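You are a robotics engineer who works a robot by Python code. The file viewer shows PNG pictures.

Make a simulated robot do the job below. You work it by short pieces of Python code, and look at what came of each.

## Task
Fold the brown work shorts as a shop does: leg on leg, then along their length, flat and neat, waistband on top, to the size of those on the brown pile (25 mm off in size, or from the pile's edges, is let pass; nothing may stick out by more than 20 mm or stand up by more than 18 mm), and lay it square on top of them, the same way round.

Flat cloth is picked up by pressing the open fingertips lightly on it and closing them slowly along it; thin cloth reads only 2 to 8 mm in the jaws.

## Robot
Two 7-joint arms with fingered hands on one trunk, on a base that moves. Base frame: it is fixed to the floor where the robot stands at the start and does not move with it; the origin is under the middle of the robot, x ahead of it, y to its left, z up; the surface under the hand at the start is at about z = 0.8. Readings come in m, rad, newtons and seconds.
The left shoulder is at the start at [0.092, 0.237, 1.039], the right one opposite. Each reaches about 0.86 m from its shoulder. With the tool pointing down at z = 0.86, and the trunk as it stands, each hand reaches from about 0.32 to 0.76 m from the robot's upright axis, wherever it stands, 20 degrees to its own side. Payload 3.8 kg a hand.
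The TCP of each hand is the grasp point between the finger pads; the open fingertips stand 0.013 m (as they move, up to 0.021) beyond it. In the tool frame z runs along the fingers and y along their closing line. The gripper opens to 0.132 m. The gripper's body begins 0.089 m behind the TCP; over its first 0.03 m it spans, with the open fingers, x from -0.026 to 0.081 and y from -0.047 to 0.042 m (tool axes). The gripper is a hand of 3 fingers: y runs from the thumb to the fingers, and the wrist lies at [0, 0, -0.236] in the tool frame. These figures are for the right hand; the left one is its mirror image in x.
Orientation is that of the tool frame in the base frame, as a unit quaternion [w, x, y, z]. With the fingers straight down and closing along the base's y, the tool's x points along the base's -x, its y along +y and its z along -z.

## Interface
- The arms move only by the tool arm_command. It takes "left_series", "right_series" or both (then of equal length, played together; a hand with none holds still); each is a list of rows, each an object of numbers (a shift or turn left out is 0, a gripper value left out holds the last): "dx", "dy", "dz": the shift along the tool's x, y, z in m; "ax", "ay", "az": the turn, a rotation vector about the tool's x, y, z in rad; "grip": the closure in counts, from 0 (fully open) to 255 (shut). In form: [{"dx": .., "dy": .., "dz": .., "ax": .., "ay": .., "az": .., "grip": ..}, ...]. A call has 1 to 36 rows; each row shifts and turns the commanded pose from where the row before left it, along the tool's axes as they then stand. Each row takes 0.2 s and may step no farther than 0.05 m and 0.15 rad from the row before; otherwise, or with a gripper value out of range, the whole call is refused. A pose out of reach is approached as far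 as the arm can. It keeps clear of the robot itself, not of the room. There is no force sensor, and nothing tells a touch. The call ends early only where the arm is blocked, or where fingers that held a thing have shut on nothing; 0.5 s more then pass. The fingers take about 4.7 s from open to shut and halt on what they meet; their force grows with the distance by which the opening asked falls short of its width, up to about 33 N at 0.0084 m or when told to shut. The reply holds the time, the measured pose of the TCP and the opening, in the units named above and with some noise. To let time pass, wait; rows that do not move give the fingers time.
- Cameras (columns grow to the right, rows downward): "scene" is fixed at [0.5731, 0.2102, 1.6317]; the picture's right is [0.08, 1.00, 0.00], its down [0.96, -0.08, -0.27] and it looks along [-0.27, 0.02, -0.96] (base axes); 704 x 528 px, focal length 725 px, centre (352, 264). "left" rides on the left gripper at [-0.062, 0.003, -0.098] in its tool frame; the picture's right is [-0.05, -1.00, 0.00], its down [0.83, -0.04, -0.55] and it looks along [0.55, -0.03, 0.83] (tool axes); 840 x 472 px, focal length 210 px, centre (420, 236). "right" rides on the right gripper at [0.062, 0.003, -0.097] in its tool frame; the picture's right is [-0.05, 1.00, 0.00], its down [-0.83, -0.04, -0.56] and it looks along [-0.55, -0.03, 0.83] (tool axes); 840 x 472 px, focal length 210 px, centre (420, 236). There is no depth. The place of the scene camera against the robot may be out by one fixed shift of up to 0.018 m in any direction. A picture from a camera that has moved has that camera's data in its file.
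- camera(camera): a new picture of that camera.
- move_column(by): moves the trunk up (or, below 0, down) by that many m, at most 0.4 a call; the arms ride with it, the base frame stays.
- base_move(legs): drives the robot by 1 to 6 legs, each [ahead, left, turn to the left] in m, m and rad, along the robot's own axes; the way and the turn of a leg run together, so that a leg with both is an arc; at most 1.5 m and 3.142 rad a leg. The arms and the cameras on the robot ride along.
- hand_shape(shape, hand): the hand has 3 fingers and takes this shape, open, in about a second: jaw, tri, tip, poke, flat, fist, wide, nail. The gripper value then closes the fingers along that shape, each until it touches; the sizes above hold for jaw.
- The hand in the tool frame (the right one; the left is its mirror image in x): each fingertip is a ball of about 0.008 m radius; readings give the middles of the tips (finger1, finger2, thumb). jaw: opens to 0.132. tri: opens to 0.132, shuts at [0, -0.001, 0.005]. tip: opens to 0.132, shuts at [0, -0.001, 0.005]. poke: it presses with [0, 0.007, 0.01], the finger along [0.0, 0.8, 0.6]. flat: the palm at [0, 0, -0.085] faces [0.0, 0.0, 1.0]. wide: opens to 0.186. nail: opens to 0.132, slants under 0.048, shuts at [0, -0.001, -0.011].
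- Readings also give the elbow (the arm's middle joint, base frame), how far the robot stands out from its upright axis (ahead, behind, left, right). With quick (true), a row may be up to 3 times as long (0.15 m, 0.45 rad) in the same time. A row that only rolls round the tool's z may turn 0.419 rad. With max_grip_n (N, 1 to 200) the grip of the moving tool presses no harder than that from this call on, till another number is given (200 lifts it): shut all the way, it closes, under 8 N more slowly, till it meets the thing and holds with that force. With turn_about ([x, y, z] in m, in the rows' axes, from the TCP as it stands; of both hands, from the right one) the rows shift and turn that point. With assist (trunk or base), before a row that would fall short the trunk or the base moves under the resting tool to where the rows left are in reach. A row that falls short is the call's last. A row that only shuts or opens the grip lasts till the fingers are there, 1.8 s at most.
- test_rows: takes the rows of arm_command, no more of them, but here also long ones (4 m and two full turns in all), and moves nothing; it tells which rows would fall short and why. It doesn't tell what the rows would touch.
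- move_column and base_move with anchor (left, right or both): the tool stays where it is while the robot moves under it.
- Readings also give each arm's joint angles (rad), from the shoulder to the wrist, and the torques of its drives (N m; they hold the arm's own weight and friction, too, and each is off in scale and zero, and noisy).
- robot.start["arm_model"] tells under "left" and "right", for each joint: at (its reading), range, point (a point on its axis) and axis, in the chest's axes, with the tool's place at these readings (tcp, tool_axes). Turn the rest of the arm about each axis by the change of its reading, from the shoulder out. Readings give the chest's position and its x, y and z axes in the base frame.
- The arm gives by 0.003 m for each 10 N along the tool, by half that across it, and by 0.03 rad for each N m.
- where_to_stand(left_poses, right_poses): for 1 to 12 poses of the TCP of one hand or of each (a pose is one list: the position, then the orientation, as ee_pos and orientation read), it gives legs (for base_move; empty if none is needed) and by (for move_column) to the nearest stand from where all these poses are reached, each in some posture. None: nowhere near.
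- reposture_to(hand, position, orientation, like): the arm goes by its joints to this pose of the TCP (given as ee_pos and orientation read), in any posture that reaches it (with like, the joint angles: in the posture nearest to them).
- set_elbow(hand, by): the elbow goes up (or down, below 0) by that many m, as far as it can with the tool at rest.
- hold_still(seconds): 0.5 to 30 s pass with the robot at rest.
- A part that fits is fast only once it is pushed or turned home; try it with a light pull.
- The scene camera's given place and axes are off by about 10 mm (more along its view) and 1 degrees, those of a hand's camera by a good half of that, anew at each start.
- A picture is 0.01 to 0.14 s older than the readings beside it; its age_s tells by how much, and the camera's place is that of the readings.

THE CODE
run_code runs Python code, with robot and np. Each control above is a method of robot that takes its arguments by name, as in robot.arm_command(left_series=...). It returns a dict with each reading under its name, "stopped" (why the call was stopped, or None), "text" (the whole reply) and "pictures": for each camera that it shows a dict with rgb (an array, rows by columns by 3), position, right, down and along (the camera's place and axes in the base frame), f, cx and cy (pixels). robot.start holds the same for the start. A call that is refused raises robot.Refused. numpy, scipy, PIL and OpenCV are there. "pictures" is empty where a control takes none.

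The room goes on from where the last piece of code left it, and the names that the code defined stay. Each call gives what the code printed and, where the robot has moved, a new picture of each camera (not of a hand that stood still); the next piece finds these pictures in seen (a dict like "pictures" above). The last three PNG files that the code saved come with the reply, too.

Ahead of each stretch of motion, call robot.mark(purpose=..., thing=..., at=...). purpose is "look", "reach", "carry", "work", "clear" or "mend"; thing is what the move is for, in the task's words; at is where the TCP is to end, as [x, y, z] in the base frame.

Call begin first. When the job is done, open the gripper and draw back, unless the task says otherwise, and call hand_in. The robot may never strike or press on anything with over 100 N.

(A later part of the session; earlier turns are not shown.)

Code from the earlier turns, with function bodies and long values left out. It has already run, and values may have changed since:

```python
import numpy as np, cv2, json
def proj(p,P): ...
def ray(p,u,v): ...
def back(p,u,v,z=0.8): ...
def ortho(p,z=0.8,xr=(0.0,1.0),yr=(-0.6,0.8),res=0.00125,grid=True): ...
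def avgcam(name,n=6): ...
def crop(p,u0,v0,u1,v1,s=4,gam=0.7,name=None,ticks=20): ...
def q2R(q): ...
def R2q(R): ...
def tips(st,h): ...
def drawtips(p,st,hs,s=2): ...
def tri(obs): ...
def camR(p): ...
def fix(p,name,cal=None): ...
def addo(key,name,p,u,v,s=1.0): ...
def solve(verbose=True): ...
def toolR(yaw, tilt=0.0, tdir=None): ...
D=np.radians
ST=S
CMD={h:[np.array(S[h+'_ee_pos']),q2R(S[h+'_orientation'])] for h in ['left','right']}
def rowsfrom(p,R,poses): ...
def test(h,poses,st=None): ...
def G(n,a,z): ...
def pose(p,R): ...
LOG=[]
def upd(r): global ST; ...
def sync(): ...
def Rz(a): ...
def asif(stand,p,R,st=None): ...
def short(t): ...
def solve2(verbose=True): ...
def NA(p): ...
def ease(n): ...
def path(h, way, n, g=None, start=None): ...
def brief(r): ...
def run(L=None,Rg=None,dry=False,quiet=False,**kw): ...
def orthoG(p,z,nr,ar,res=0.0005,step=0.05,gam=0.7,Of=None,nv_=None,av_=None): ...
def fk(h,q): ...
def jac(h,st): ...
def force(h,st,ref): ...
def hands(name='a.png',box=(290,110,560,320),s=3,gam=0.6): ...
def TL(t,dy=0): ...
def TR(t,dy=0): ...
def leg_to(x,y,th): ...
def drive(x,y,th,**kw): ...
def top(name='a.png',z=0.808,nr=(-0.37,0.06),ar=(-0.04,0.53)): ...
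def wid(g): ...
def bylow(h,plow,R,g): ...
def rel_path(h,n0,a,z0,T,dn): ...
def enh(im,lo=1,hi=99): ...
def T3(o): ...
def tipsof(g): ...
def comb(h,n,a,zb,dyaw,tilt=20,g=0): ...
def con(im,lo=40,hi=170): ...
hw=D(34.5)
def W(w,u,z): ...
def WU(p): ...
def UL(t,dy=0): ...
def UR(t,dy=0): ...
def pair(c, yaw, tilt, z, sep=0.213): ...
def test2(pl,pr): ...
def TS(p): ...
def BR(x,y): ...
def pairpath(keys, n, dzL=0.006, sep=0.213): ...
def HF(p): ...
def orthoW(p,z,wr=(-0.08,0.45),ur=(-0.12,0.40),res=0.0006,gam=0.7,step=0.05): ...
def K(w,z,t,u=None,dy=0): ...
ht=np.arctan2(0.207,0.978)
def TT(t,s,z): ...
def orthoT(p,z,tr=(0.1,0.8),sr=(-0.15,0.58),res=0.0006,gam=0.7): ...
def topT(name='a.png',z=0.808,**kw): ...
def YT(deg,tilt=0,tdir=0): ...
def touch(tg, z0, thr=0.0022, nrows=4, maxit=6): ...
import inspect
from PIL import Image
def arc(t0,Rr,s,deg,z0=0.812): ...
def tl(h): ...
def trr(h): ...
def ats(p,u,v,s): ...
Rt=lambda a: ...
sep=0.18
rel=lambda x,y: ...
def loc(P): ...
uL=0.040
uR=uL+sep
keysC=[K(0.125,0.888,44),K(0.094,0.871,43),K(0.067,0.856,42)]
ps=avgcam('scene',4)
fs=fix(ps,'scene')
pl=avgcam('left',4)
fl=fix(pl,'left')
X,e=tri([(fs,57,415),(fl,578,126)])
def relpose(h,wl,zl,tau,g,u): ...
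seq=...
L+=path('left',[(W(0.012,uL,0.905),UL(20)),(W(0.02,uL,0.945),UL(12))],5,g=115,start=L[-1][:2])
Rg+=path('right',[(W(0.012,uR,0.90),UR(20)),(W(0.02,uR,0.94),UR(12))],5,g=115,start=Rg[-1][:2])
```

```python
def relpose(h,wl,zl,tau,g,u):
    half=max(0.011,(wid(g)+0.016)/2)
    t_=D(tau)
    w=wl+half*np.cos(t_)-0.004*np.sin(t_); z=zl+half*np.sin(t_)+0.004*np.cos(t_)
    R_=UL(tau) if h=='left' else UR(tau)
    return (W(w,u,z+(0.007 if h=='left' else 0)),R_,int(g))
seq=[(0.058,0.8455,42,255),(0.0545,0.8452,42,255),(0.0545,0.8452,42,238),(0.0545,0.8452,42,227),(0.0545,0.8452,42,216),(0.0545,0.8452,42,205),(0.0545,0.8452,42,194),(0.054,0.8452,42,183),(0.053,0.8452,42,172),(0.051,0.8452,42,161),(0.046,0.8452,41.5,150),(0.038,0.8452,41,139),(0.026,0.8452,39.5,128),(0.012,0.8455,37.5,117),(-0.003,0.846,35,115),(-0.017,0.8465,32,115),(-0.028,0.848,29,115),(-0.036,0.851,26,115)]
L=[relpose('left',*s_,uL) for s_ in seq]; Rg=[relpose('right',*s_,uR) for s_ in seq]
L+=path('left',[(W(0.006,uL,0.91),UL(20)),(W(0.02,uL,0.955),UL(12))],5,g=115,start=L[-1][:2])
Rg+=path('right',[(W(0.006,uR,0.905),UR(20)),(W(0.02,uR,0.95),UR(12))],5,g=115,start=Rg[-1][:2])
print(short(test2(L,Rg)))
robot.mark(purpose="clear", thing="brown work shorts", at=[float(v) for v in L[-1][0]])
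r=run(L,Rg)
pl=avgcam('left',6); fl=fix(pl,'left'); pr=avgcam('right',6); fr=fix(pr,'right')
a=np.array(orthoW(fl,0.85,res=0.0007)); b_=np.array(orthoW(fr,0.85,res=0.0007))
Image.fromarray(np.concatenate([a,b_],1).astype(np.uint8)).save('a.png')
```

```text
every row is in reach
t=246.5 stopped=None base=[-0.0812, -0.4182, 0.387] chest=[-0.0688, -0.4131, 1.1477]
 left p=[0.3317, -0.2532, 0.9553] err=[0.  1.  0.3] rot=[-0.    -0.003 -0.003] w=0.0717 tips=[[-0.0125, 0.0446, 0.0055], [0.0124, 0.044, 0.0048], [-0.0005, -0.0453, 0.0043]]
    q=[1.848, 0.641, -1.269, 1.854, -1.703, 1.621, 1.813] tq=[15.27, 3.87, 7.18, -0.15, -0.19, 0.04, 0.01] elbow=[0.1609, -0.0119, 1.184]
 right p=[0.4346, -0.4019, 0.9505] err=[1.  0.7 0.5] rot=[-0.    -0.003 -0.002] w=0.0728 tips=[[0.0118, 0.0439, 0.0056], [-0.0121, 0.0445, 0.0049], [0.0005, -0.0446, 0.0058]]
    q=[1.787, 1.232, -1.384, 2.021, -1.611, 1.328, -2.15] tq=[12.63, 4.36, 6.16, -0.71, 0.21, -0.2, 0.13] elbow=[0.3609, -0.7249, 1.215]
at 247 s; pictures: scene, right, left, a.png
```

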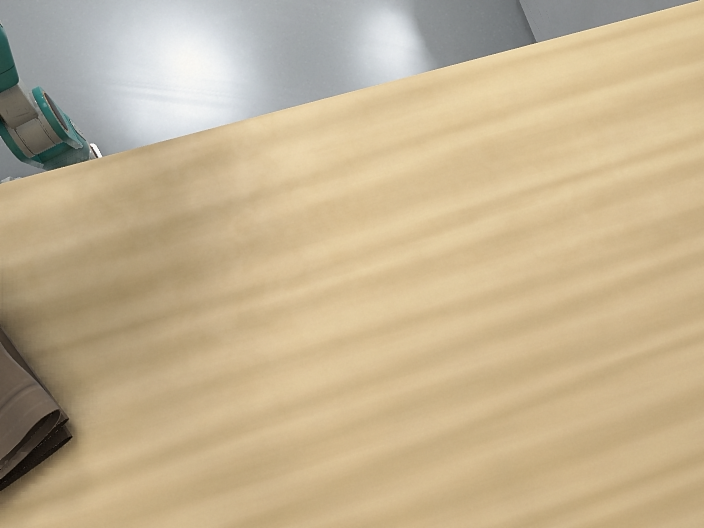

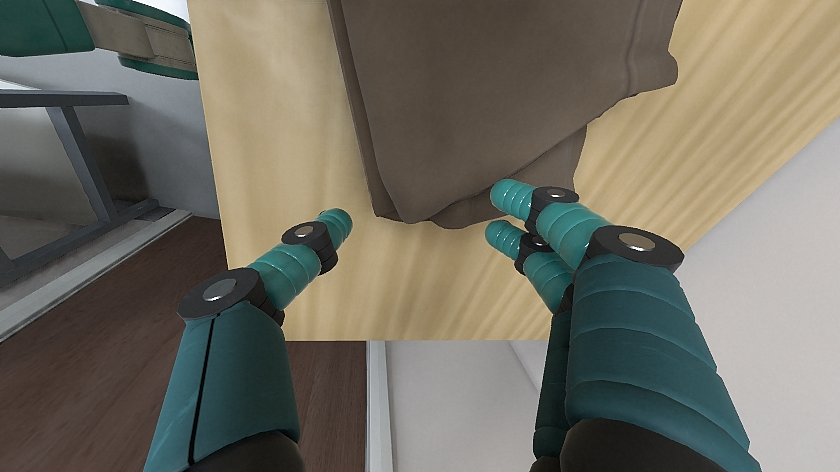

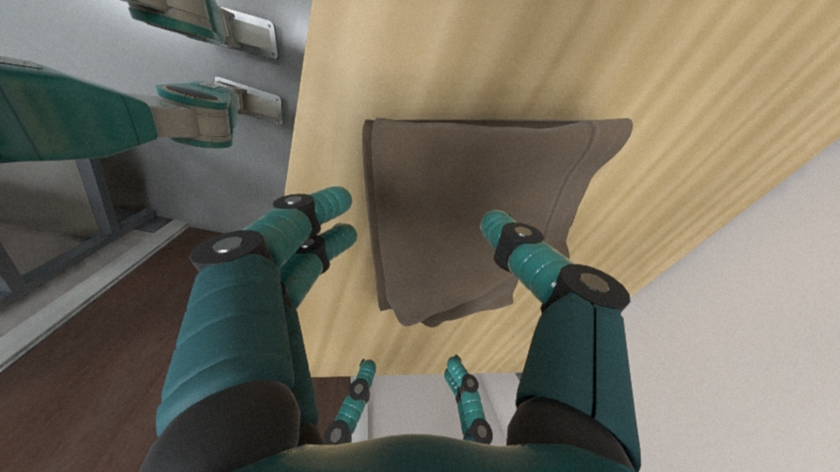

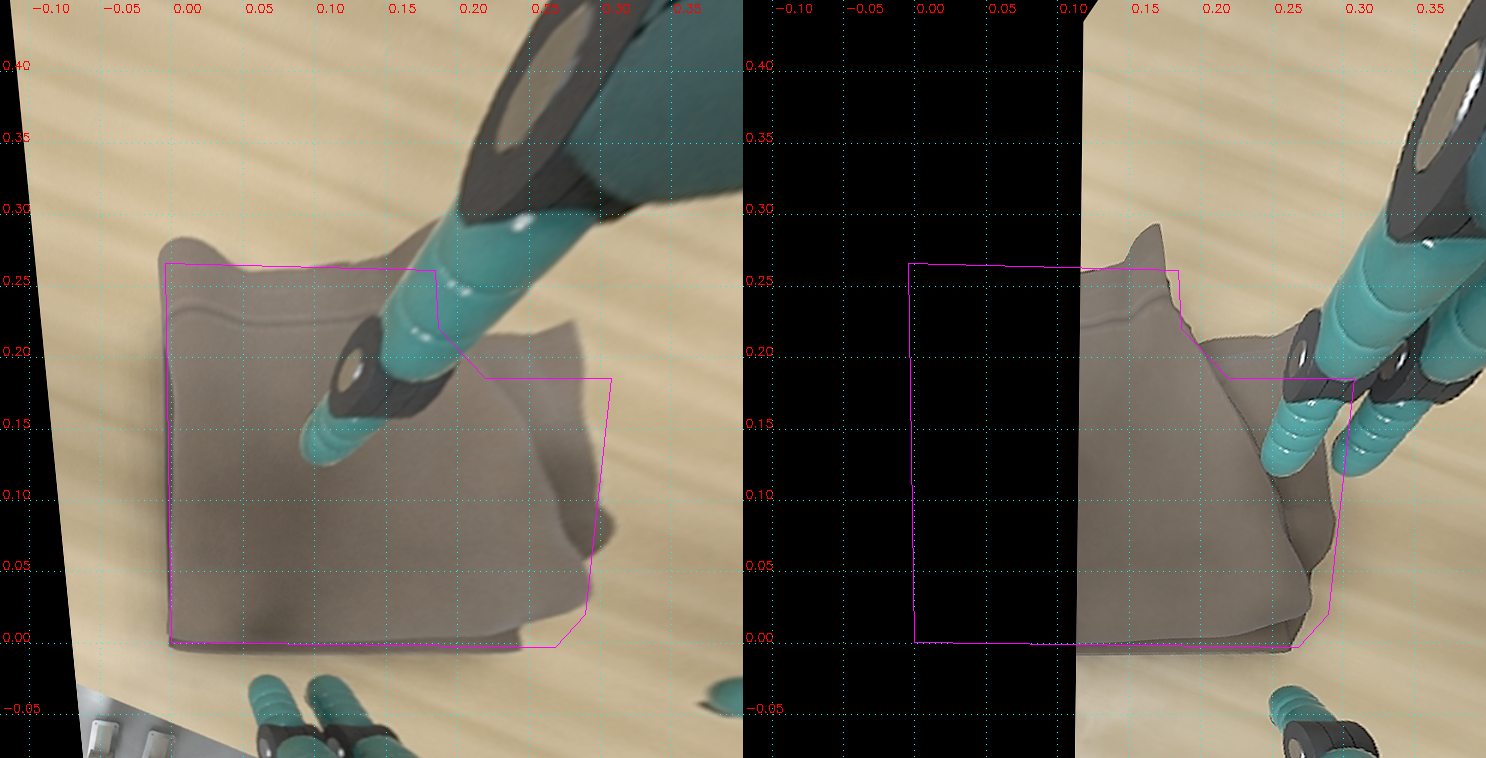

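```python
pl=avgcam('left',16); fl=fix(pl,'left'); pr=avgcam('right',12); fr=fix(pr,'right'); ps=avgcam('scene',10); fs=fix(ps,'scene')
crop(pl,345,100,655,345,s=5,gam=0.55,name='a.png')
crop(pr,320,0,720,250,s=4,gam=0.55,name='b.png')
crop(ps,0,310,110,510,s=6,gam=0.55,name='c.png')
```

```text
at 247 s; pictures: a.png, b.png, c.png
```

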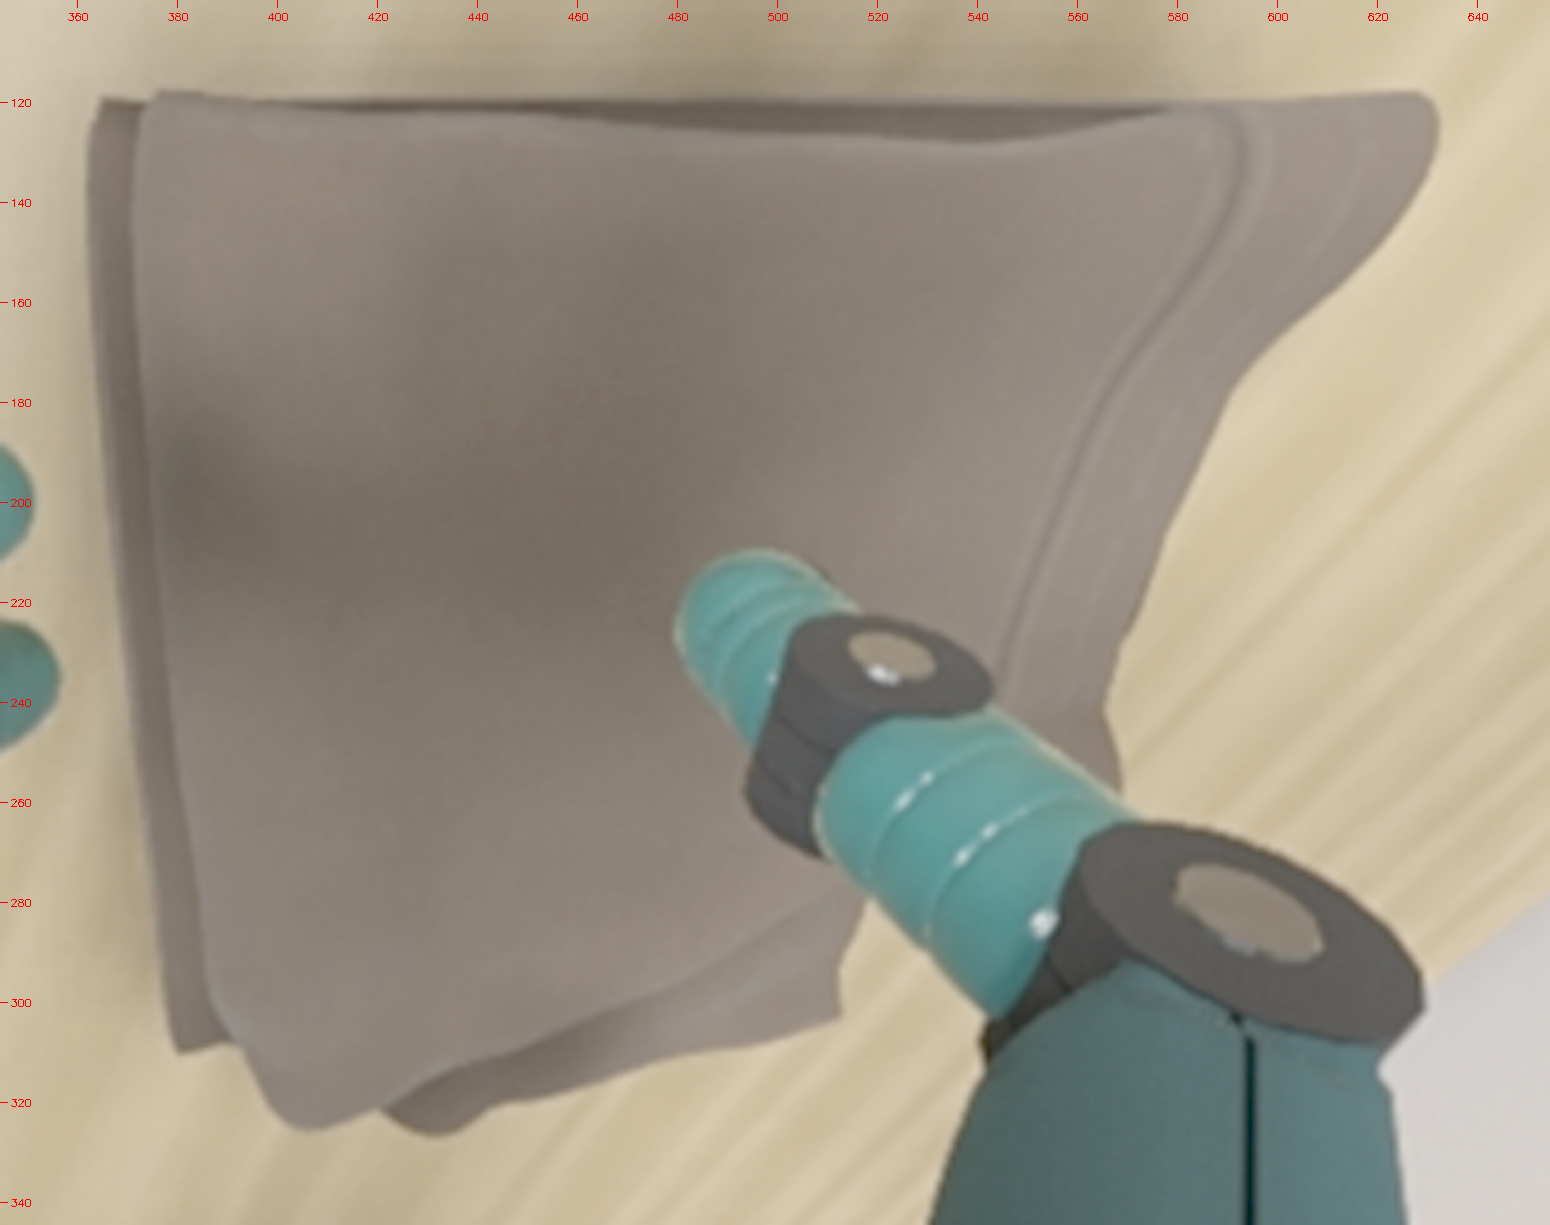

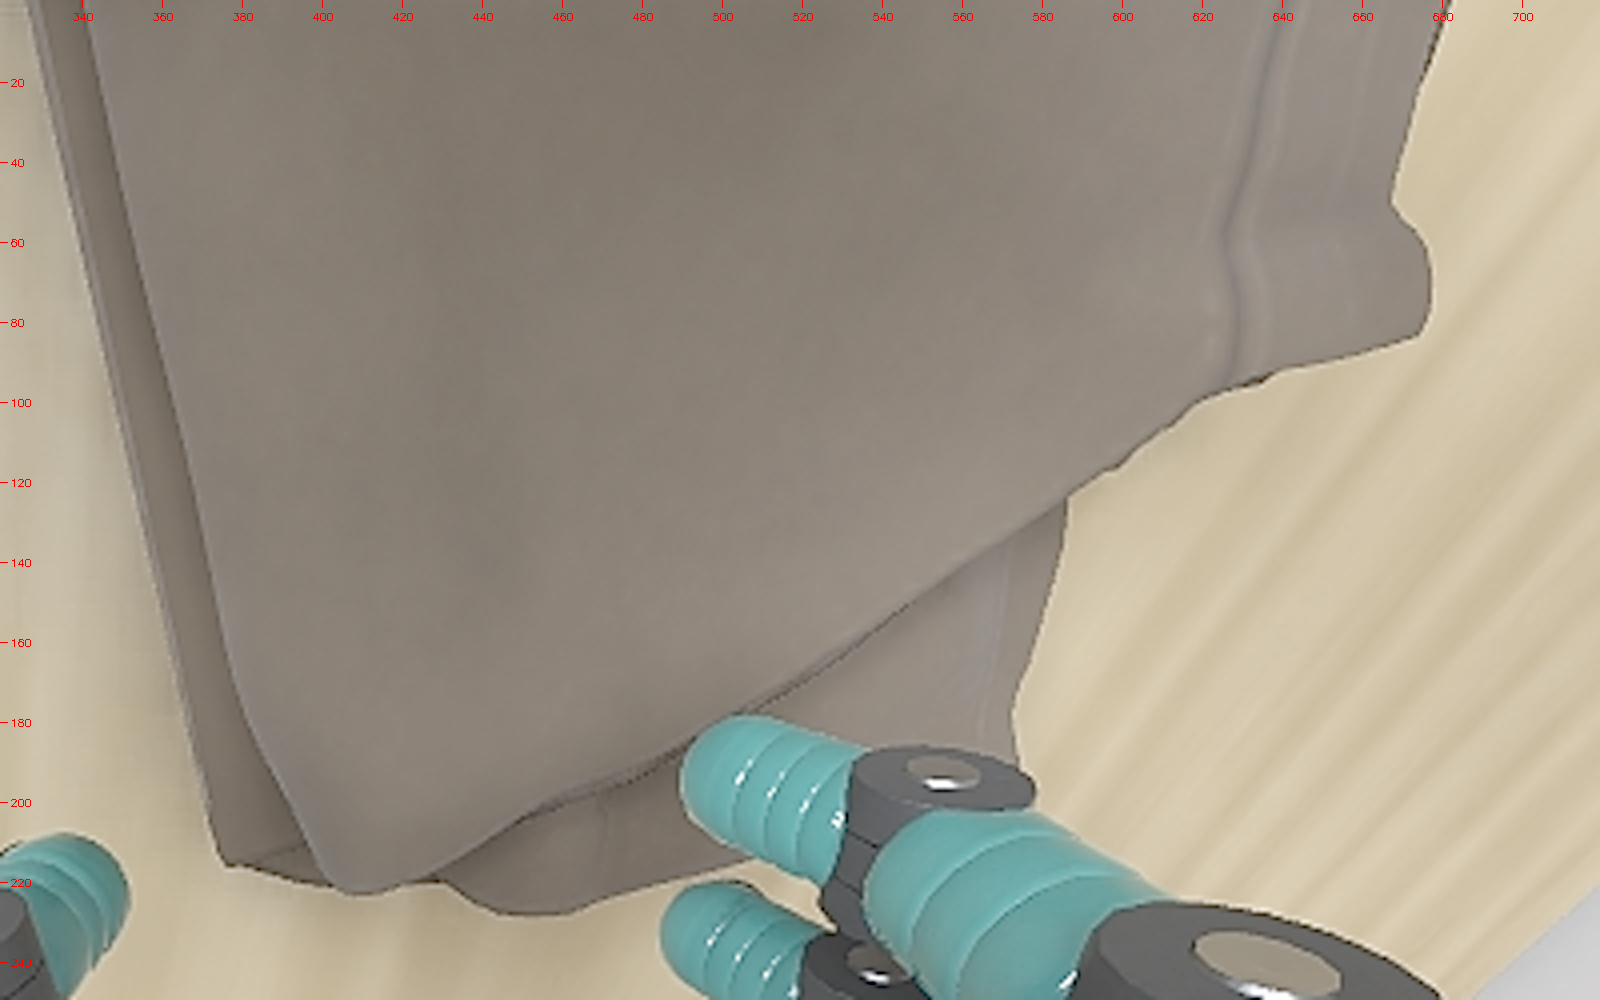

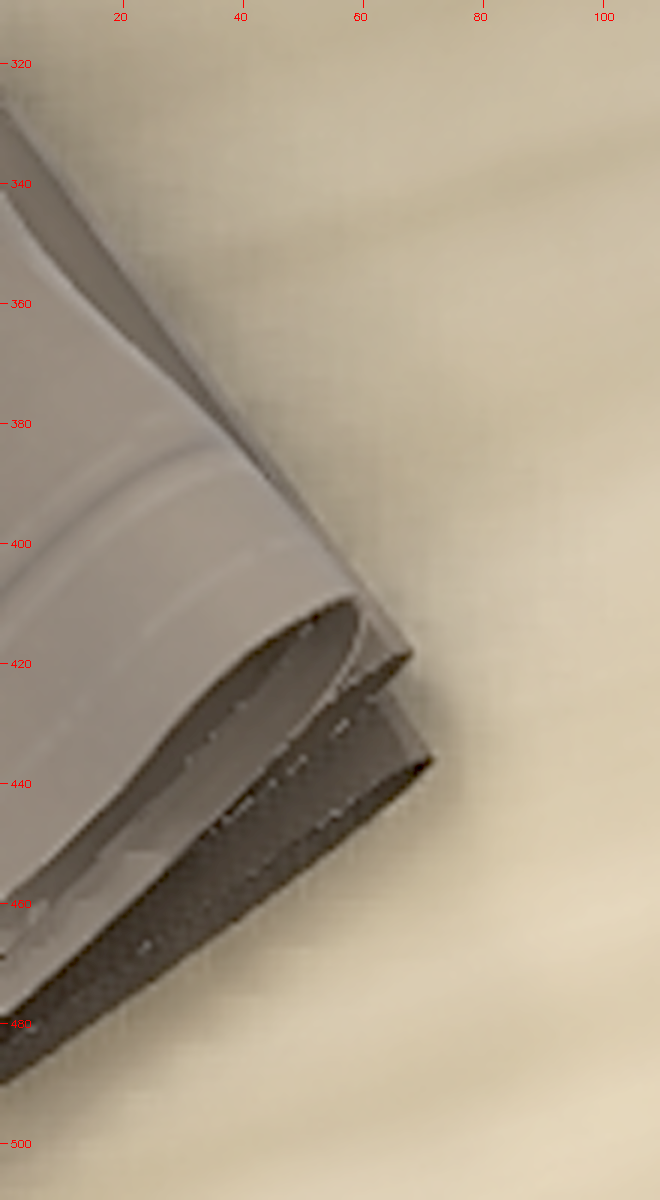

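```python
for nm,obs in [('bulb end',[(fl,405,326),(fr,408,222)]),('notch',[(fl,432,326),(fr,453,228)]),('pile corner',[(fl,380,310),(fr,376,215)]),('waist corner',[(fl,569,258),(fr,677,76)]),('waist crease',[(fl,565,242),(fr,667,50)]),('cross',[(fl,517,281),(fr,586,123)]),('hemdip',[(fl,512,293),(fr,572,177)]),('loop',[(fl,631,123),(fs,57,409)]),('loopseam',[(fl,592,126),(fs,33,384)])]:
    X,e=tri(obs); print(nm,WU(X),e)
print(WU(fl['position']),WU(fr['position']))
```

```text
bulb end [0.0267 0.2646 0.8687] [[-1.6, 0.2], [2.4, -0.4]]
notch [0.0721 0.2828 0.8648] [[-0.5, -0.1], [0.8, -0.0]]
pile corner [-0.0059  0.273   0.8276] [[-0.2, 0.1], [0.4, -0.1]]
waist corner [0.2662 0.1653 0.8692] [[-1.0, -0.4], [2.3, -0.2]]
waist crease [0.2625 0.1465 0.8551] [[-1.1, -0.4], [2.5, -0.3]]
cross [0.1876 0.1937 0.873 ] [[-1.5, -0.6], [2.9, -0.0]]
hemdip [0.2148 0.2516 0.8501] [[-0.3, -0.1], [0.4, 0.1]]
loop [ 0.2588 -0.0074  0.8628] [[0.4, -1.5], [-1.1, 0.9]]
loopseam [ 0.2199 -0.0021  0.8567] [[0.0, -0.1], [-0.1, 0.1]]
[-1.0000e-03 -2.0500e-02  1.0509e+00] [0.0065 0.1635 1.0426]
at 247 s; pictures: none, as the robot has not moved
```

```python
def YW(deg,tilt=0): # tool y heading relative to w, counter-clockwise
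    return YT(np.degrees(hw-ht)+deg)
print(np.abs(YW(180)-UL(0)).max(),np.abs(YW(0)-UR(0)).max())
g1=139
L=path('left',[(W(0.026,0.05,0.935),YW(135)),(W(0.024,0.063,0.90),YW(92)),(W(0.024,0.063,0.869),YW(90))],17,g=g1)
Rg=path('right',[(W(0.028,0.222,0.93),YW(-45)),(W(0.029,0.214,0.895),YW(-88)),(W(0.029,0.214,0.862),YW(-90))],17,g=g1)
print(short(test2(L,Rg)))
for ps_,h in ((L,'left'),(Rg,'right')):
    rows=rowsfrom(*CMD[h],ps_); print(max(np.linalg.norm([r_['ax'],r_['ay'],r_['az']]) for r_ in rows))
robot.mark(purpose="work", thing="brown work shorts", at=[float(v) for v in L[-1][0]])
r=run(L,Rg)
ref1=dict(ST)
```

```text
3.3306690738754696e-16 0.0
every row is in reach
0.12059140661029878
0.12105497027760385
t=250.5 stopped=None base=[-0.0813, -0.4182, 0.387] chest=[-0.0693, -0.4129, 1.1481]
 left p=[0.3475, -0.2702, 0.8692] err=[-0.5  0.7  0.2] rot=[ 0.002  0.001 -0.005] w=0.0598 tips=[[-0.0128, 0.0382, 0.0049], [0.0124, 0.0377, 0.0055], [-0.0006, -0.0392, 0.0043]]
    q=[1.716, 0.527, -1.328, 1.59, -1.655, 1.501, 0.059] tq=[15.47, 4.52, 6.77, 0.86, 0.0, -0.04, 0.04] elbow=[0.1709, -0.0309, 1.129]
 right p=[0.4386, -0.3914, 0.8626] err=[1.  1.1 0.6] rot=[-0.003 -0.003  0.001] w=0.0595 tips=[[0.0122, 0.0379, 0.0052], [-0.0118, 0.0383, 0.0054], [-0.0004, -0.0392, 0.0044]]
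    q=[1.709, 1.038, -1.501, 1.756, -1.545, 1.312, -0.705] tq=[13.72, 5.99, 5.51, -0.32, 0.24, -0.12, 0.1] elbow=[0.3798, -0.6742, 1.1752]
at 251 s; pictures: scene, right, left
```

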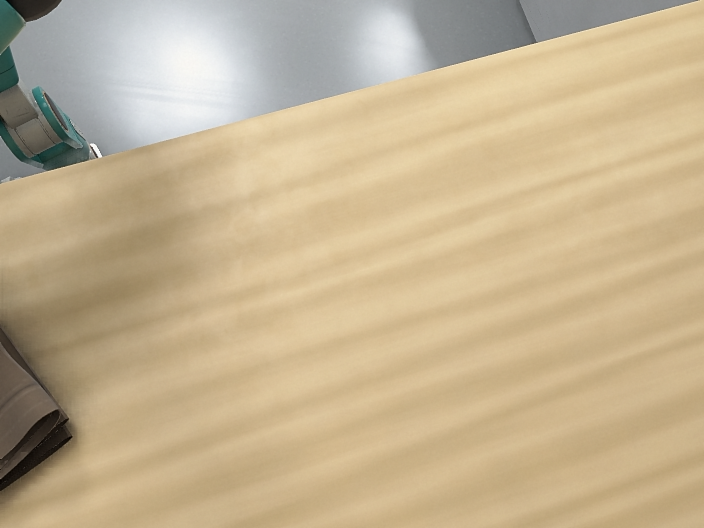

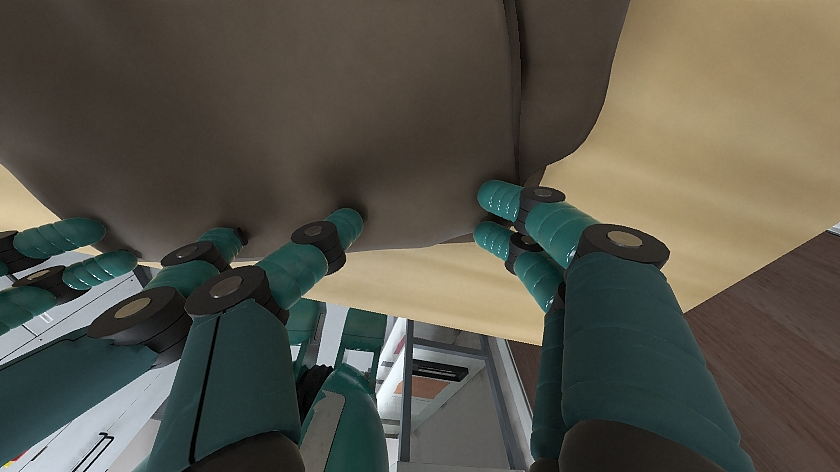

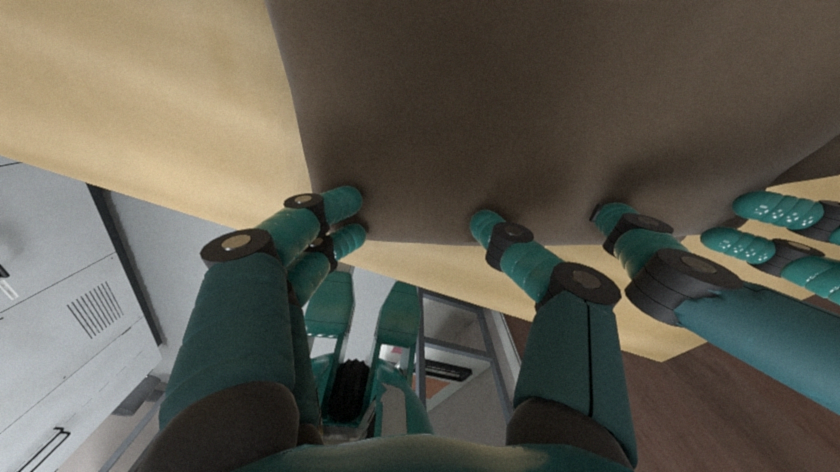

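```python
L=path('left',[(W(0.024,0.063,0.860),YW(90))],3,g=g1); Rg=path('right',[(W(0.029,0.214,0.853),YW(-90))],3,g=g1)
r=run(L,Rg)
for h in ('left','right'): print(h,np.round(force(h,ST,ref1),1))
```

```text
t=251.5 stopped=None base=[-0.0812, -0.4182, 0.387] chest=[-0.0699, -0.4132, 1.1483]
 left p=[0.3479, -0.2707, 0.8626] err=[-0.1  0.2  2.6] rot=[-0.003 -0.005 -0.003] w=0.0595 tips=[[-0.0128, 0.0382, 0.0049], [0.0124, 0.0377, 0.0055], [-0.0006, -0.0392, 0.0043]]
    q=[1.703, 0.525, -1.333, 1.587, -1.667, 1.487, 0.058] tq=[12.52, 3.1, 4.21, 0.83, 0.06, 0.08, 0.01] elbow=[0.17, -0.0312, 1.1249]
 right p=[0.4378, -0.3914, 0.8557] err=[0.2 1.1 2.7] rot=[-0.003 -0.005  0.001] w=0.0602 tips=[[0.0122, 0.0379, 0.0052], [-0.0118, 0.0383, 0.0054], [-0.0004, -0.0392, 0.0044]]
    q=[1.696, 1.03, -1.506, 1.754, -1.559, 1.304, -0.7] tq=[12.54, 4.64, 3.96, 0.04, 0.15, -0.15, 0.19] elbow=[0.3799, -0.673, 1.171]

left [0.4 1.  7.5]
right [ 0.6 -1.   4.1]
at 252 s; pictures: scene, right, left
```

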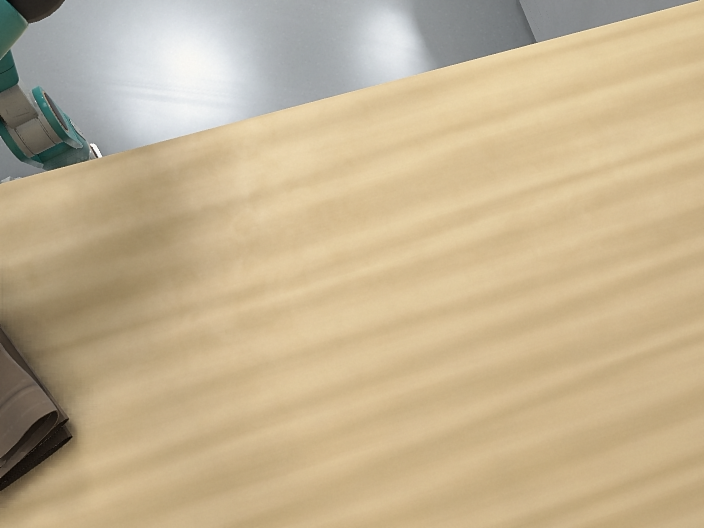

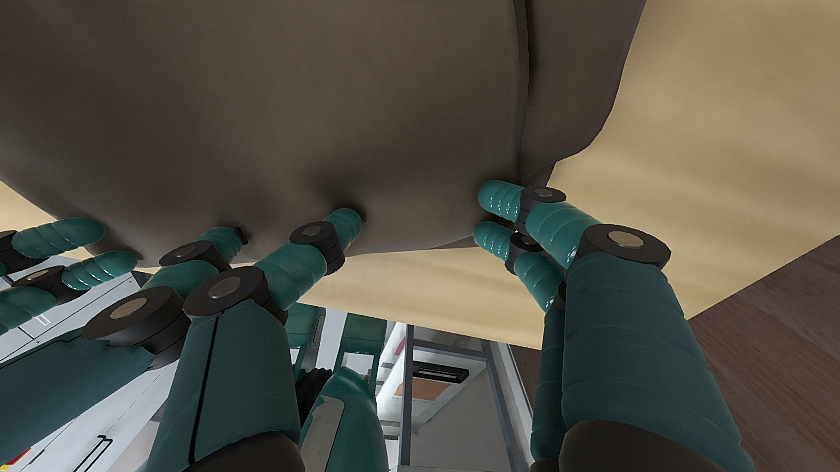

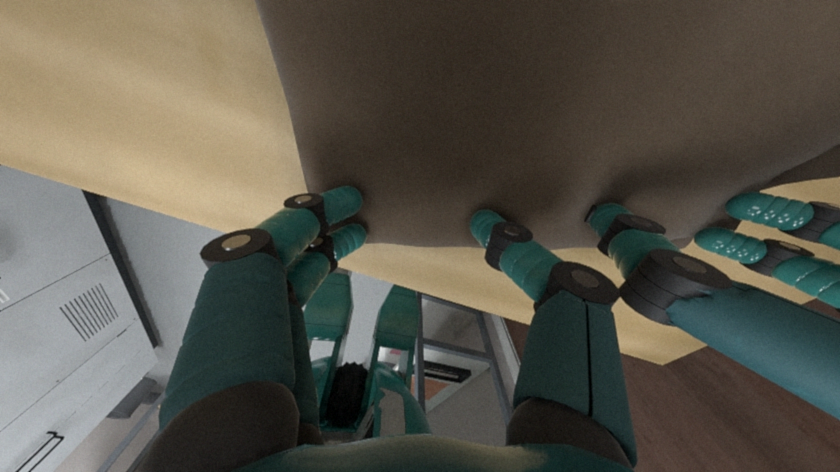

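```python
L=path('left',[(W(0.026,0.063,0.895),YW(90)),(W(0.12,0.057,0.925),YW(90)),(W(0.232,0.05,0.915),YW(90))],10,g=g1)
Rg=path('right',[(W(0.031,0.214,0.888),YW(-90)),(W(0.11,0.228,0.918),YW(-90)),(W(0.20,0.24,0.91),YW(-90))],10,g=g1)
print(short(test2(L,Rg)))
robot.mark(purpose="work", thing="brown work shorts", at=[float(v) for v in W(0.232,0.05,0.86)])
r=run(L,Rg,quiet=True)
fl0,fr0=fl,fr
pl=avgcam('left',12); fl=fix(pl,'left'); pr=avgcam('right',10); fr=fix(pr,'right')
crop(pl,280,110,840,400,s=3,gam=0.55,name='a.png')
crop(pr,0,60,560,400,s=3,gam=0.55,name='b.png')
```

```text
left hand would fall short: row 10 (row 10: the arm is stretched; short by 0.007 m and 0.0 rad; the last pose is in reach with the trunk moved by -0.05 m; with assist the
time: 254.1
left_ee_pos: [0.5055, -0.1452, 0.9157]
left_orientation: [-0.001, -0.295, 0.956, -0.004]
left_width: 0.0595
left_shape: jaw
left_fingertips: [[-0.0119, 0.0377, 0.006], [0.0124, 0.0377, 0.0055], [-0.0005, -0.039, 0.0047]]
left_joint angles: [1.897, 0.171, -1.285, 0.236, -1.567, 1.555, -0.906]
left_joint torques: [19.94, 5.67, 1.77, 0.38, -0.09, 0.08, 0.05]
left_elbow: [0.2072, -0.153, 1.156]
left hand out of reach, approached as far as the arm can: row 10 (row 10: the arm is stretched
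at 254 s; pictures: scene, right, left, a.png, b.png
```

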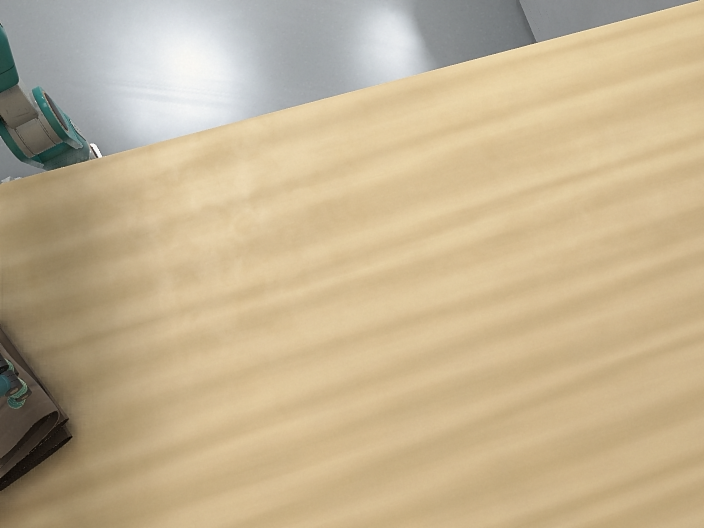

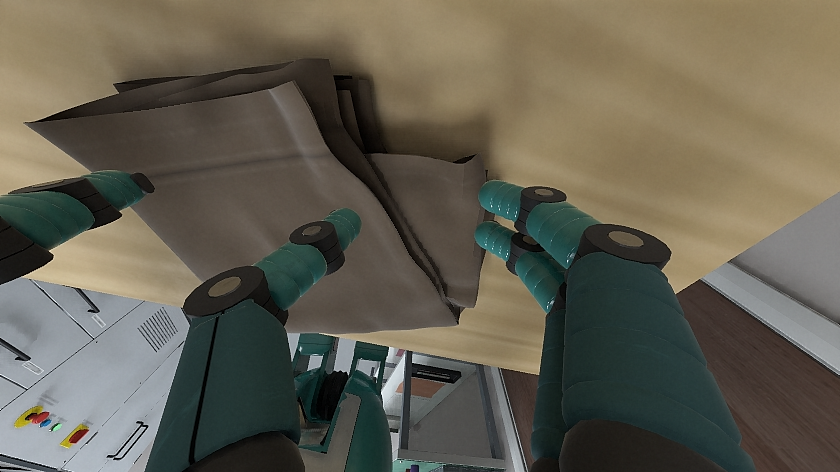

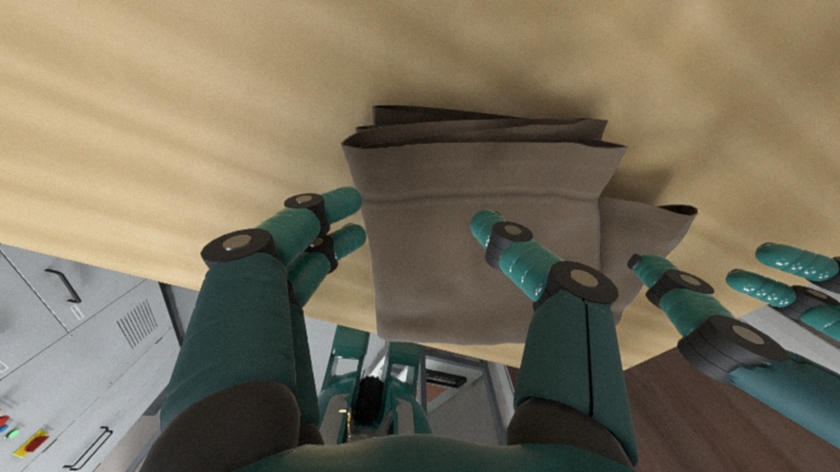

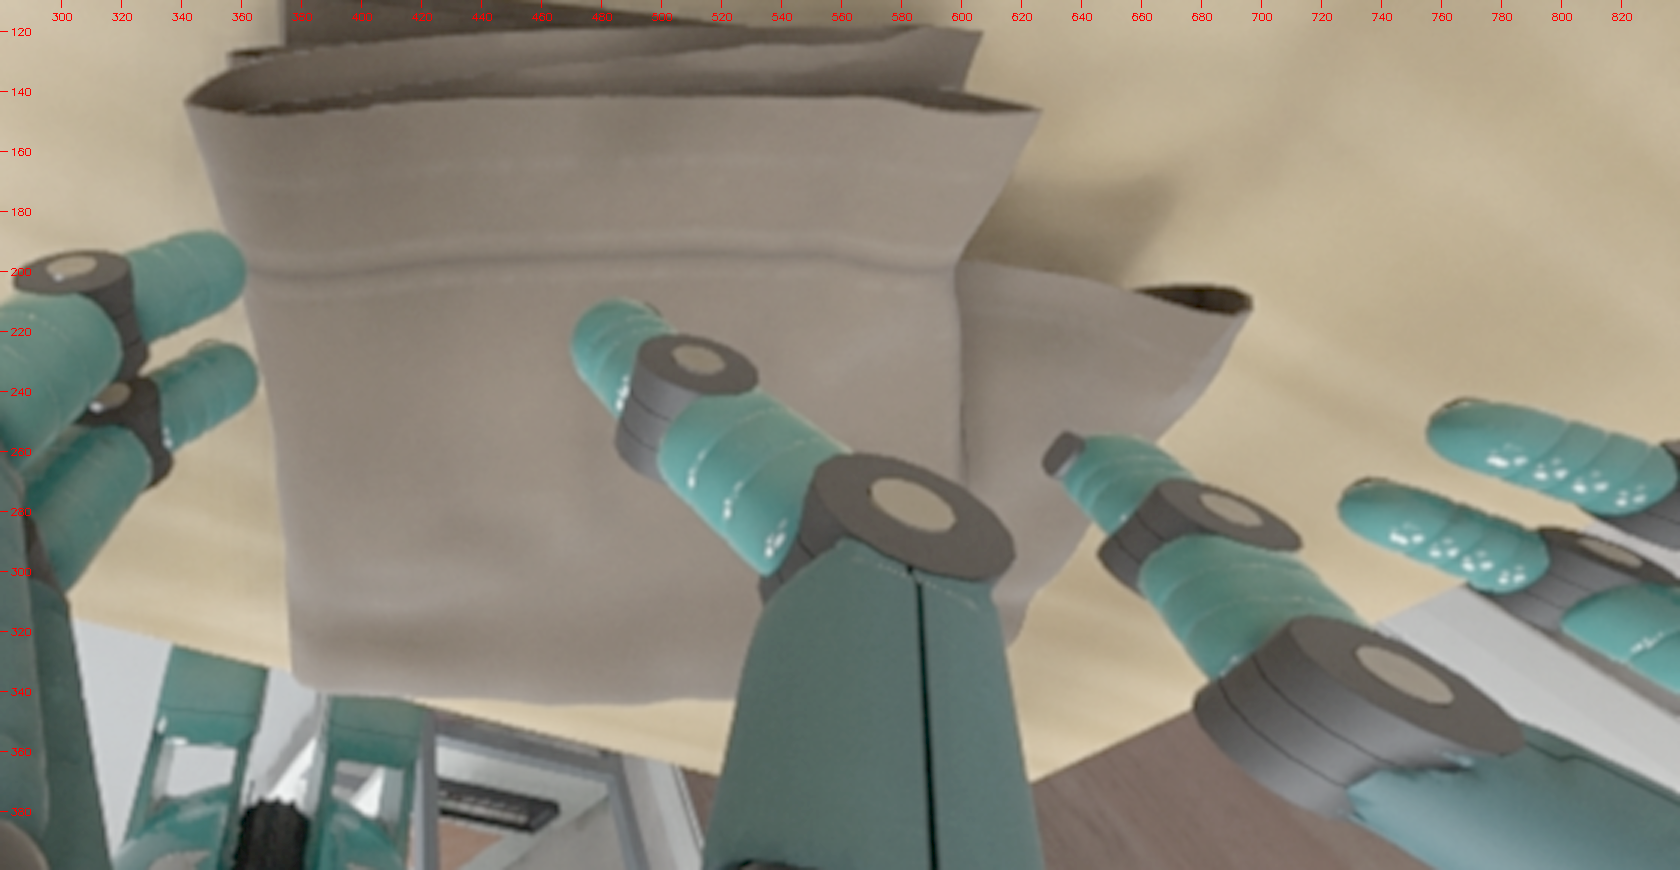

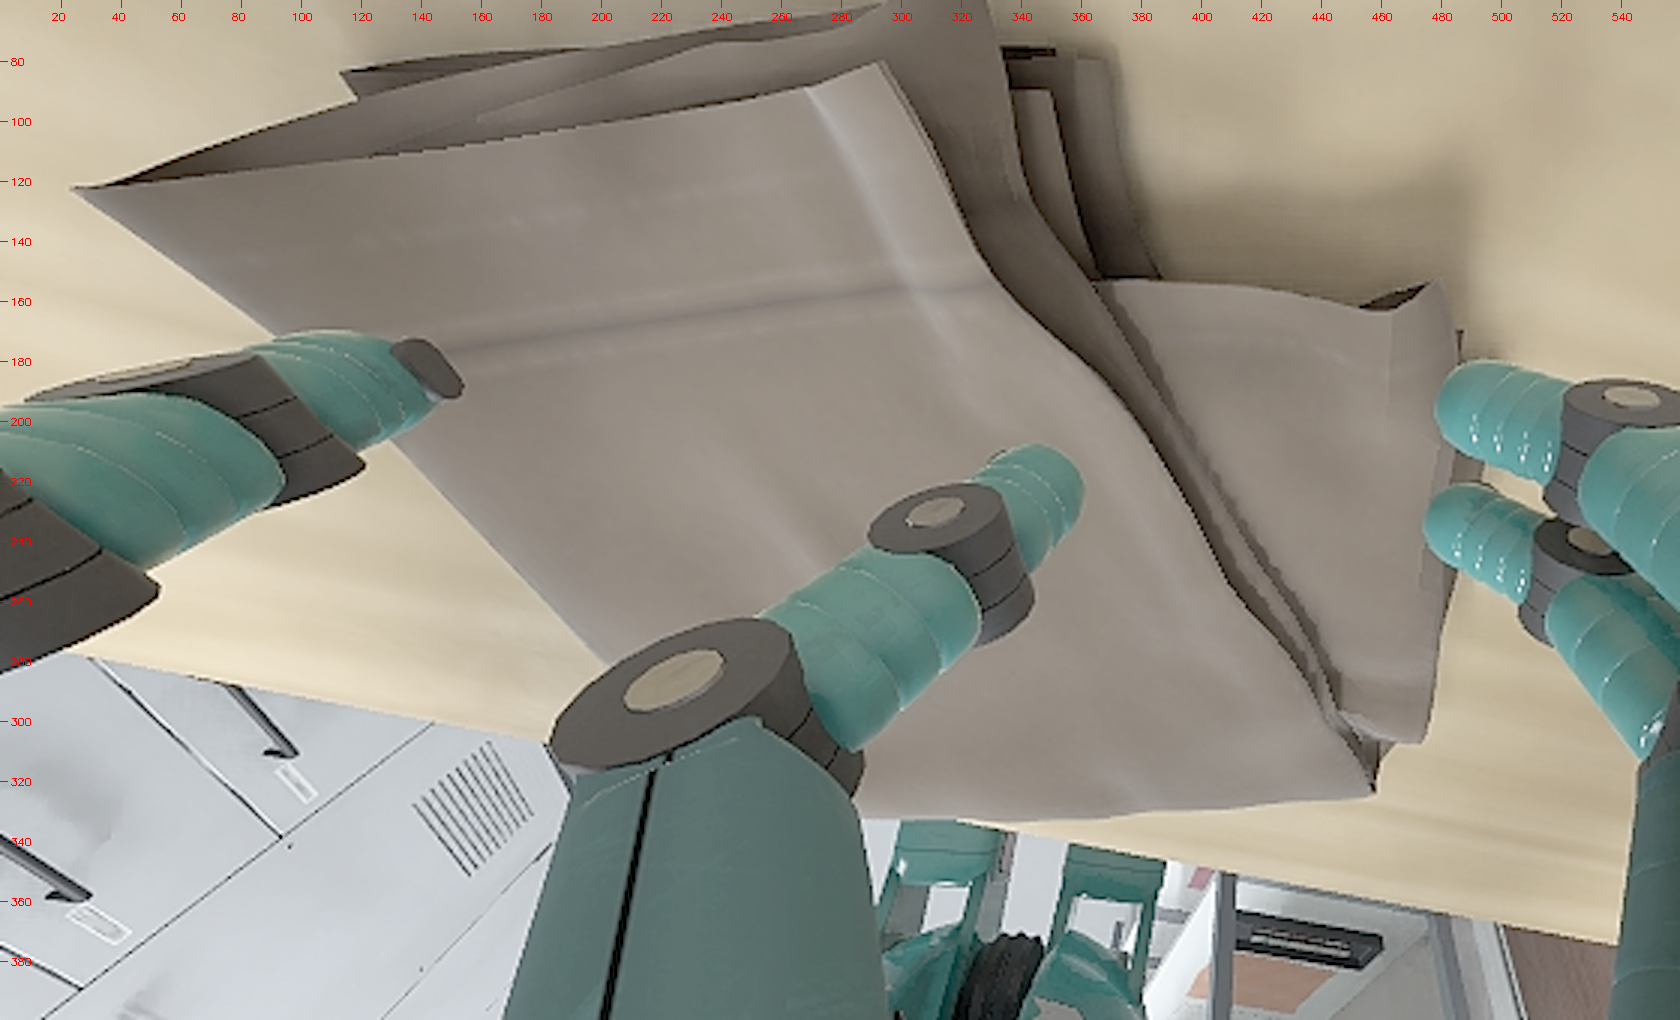

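```python
print(brief(ST))
for nm,obs in [('Uwaist corner',[(fl,626,146),(fr,293,81)]),('U crease',[(fl,578,142),(fr,268,88)]),('L waist corner',[(fl,607,120),(fr,329,60)]),('loop',[(fl,342,143),(fr,25,123)]),('hem top',[(fl,690,214),(fr,464,163)]),('hem end',[(fl,696,209),(fr,479,153)]),('hem open',[(fl,657,207),(fr,453,162)]),('seam out',[(fl,598,198),(fr,329,153)]),('pile low corner',[(fl,374,106),(fr,113,83)])]:
    X,e=tri(obs); print(nm,WU(X),e)
print('pile wb corner',WU(back(fr,350,89,z=0.832)),'pile hem?',WU(back(fr,487,170,z=0.815)),WU(back(fr,487,170,z=0.832)))
def atw(p,u,v,w):
    o=np.array(p['position']); d=np.array(p['along'])+np.array(p['right'])*(u-p['cx'])/p['f']+np.array(p['down'])*(v-p['cy'])/p['f']
    wv=W(1,0,0)-W(0,0,0); k=(w-(o-W(0,0,0))@wv)/(d@wv); return WU(o+k*d)
for uv in [(385,339),(420,341),(470,344),(520,343)]: print('L fold',atw(fl,*uv,0.012))
for uv in [(290,332),(340,333),(400,329),(457,324)]: print('R fold',atw(fr,*uv,0.015))
for uv in [(473,307),(450,303)]: print('R notch',atw(fr,*uv,0.07))
crop(pr,400,130,520,340,s=6,gam=0.55,name='a.png')
```

```text
t=254.1 stopped=None base=[-0.0813, -0.4182, 0.387] chest=[-0.0692, -0.4128, 1.1481]
 left p=[0.5055, -0.1452, 0.9157] err=[-6.6 -2.8  0.7] rot=[-0.008 -0.    -0.004] w=0.0595 tips=[[-0.0119, 0.0377, 0.006], [0.0124, 0.0377, 0.0055], [-0.0005, -0.039, 0.0047]]
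    q=[1.897, 0.171, -1.285, 0.236, -1.567, 1.555, -0.906] tq=[19.94, 5.67, 1.77, 0.38, -0.09, 0.08, 0.05] elbow=[0.2072, -0.153, 1.156]
 right p=[0.5938, -0.316, 0.9105] err=[0.5 1.1 0.5] rot=[-0.002  0.006  0.003] w=0.0609 tips=[[0.0122, 0.0379, 0.0052], [-0.0118, 0.0383, 0.0054], [0.0002, -0.0395, 0.004]]
    q=[1.827, 0.539, -1.445, 0.583, -1.415, 1.506, -1.367] tq=[18.73, 6.99, 2.99, -0.4, 0.09, -0.15, 0.15] elbow=[0.3689, -0.5111, 1.1629]

Uwaist corner [0.2651 0.1789 0.8731] [[1.4, -2.1], [0.6, 3.1]]
U crease [0.264  0.1569 0.8597] [[0.9, -1.6], [0.5, 2.2]]
L waist corner [0.2766 0.1875 0.8374] [[1.0, -1.5], [0.3, 2.1]]
loop [ 0.2564 -0.0044  0.8588] [[0.0, -1.0], [0.6, 1.2]]
hem top [0.2164 0.2685 0.8647] [[1.4, -2.3], [-0.5, 3.1]]
hem end [0.2195 0.2789 0.8588] [[2.5, -3.5], [-1.0, 4.9]]
hem open [0.2121 0.2641 0.8441] [[1.0, -1.8], [-0.3, 2.3]]
seam out [0.2283 0.184  0.8677] [[1.1, -2.4], [0.2, 3.1]]
pile low corner [0.277  0.0106 0.8102] [[0.1, -1.2], [0.7, 1.4]]
pile wb corner [0.2625 0.1954 0.832 ] pile hem? [0.1971 0.2984 0.815 ] [0.2025 0.2935 0.832 ]
L fold [0.012  0.0124 0.8569]
L fold [0.012  0.0593 0.8588]
L fold [0.012  0.1261 0.8618]
L fold [0.012  0.1948 0.8594]
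R fold [0.015  0.0614 0.8525]
R fold [0.015  0.1276 0.8555]
R fold [0.015  0.2029 0.8521]
R fold [0.015  0.2745 0.8472]
R notch [0.07   0.2867 0.8638]
R notch [0.07   0.2635 0.8579]
at 254 s; pictures: a.png
```

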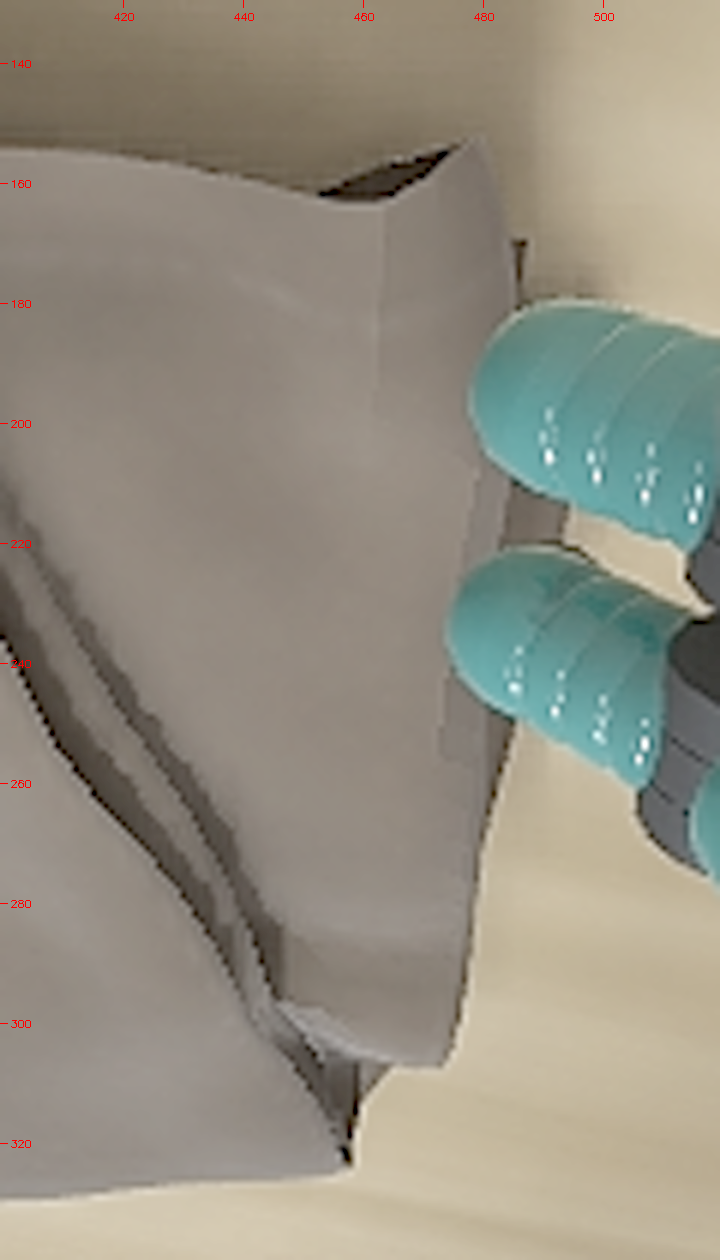

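```python
e235=[e for e in LOG if abs(e.get('time',0)-235.1)<0.05][0]
def cam_at(pnow,h,e):
    R0=q2R(ST[h+'_orientation']); p0=np.array(ST[h+'_ee_pos']); R1=q2R(e[h+'_orientation']); p1=np.array(e[h+'_ee_pos'])
    M=R1@R0.T; q=dict(pnow)
    q['position']=p1+M@(np.array(pnow['position'])-p0)
    for k in ('right','down','along'): q[k]=M@np.array(pnow[k])
    return q
q=cam_at(fr,'right',e235)
for nm,uv,z in [('top wb corner',(253,159),0.832),('low wb corner',(260,167),0.815),('cross',(118,235),0.824),('top hem corner',(217,322),0.824),('top hem corner',(217,322),0.83),('low hem corner',(209,348),0.808),('top side',(0,441),0.824)]:
    print(nm,WU(back(q,*uv,z=z)))
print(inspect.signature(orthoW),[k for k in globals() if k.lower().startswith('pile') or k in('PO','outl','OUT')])
im=orthoW(fr,0.845,res=0.0005,wr=(-0.04,0.32),ur=(-0.04,0.34))
Image.fromarray(np.array(im).astype(np.uint8)).save('a.png')
```

```text
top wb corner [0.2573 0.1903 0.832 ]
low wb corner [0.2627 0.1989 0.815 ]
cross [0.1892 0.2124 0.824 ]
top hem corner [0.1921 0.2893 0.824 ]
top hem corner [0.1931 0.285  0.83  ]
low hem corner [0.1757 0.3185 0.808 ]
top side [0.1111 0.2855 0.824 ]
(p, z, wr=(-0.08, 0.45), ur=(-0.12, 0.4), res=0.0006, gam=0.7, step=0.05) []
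at 254 s; pictures: a.png
```

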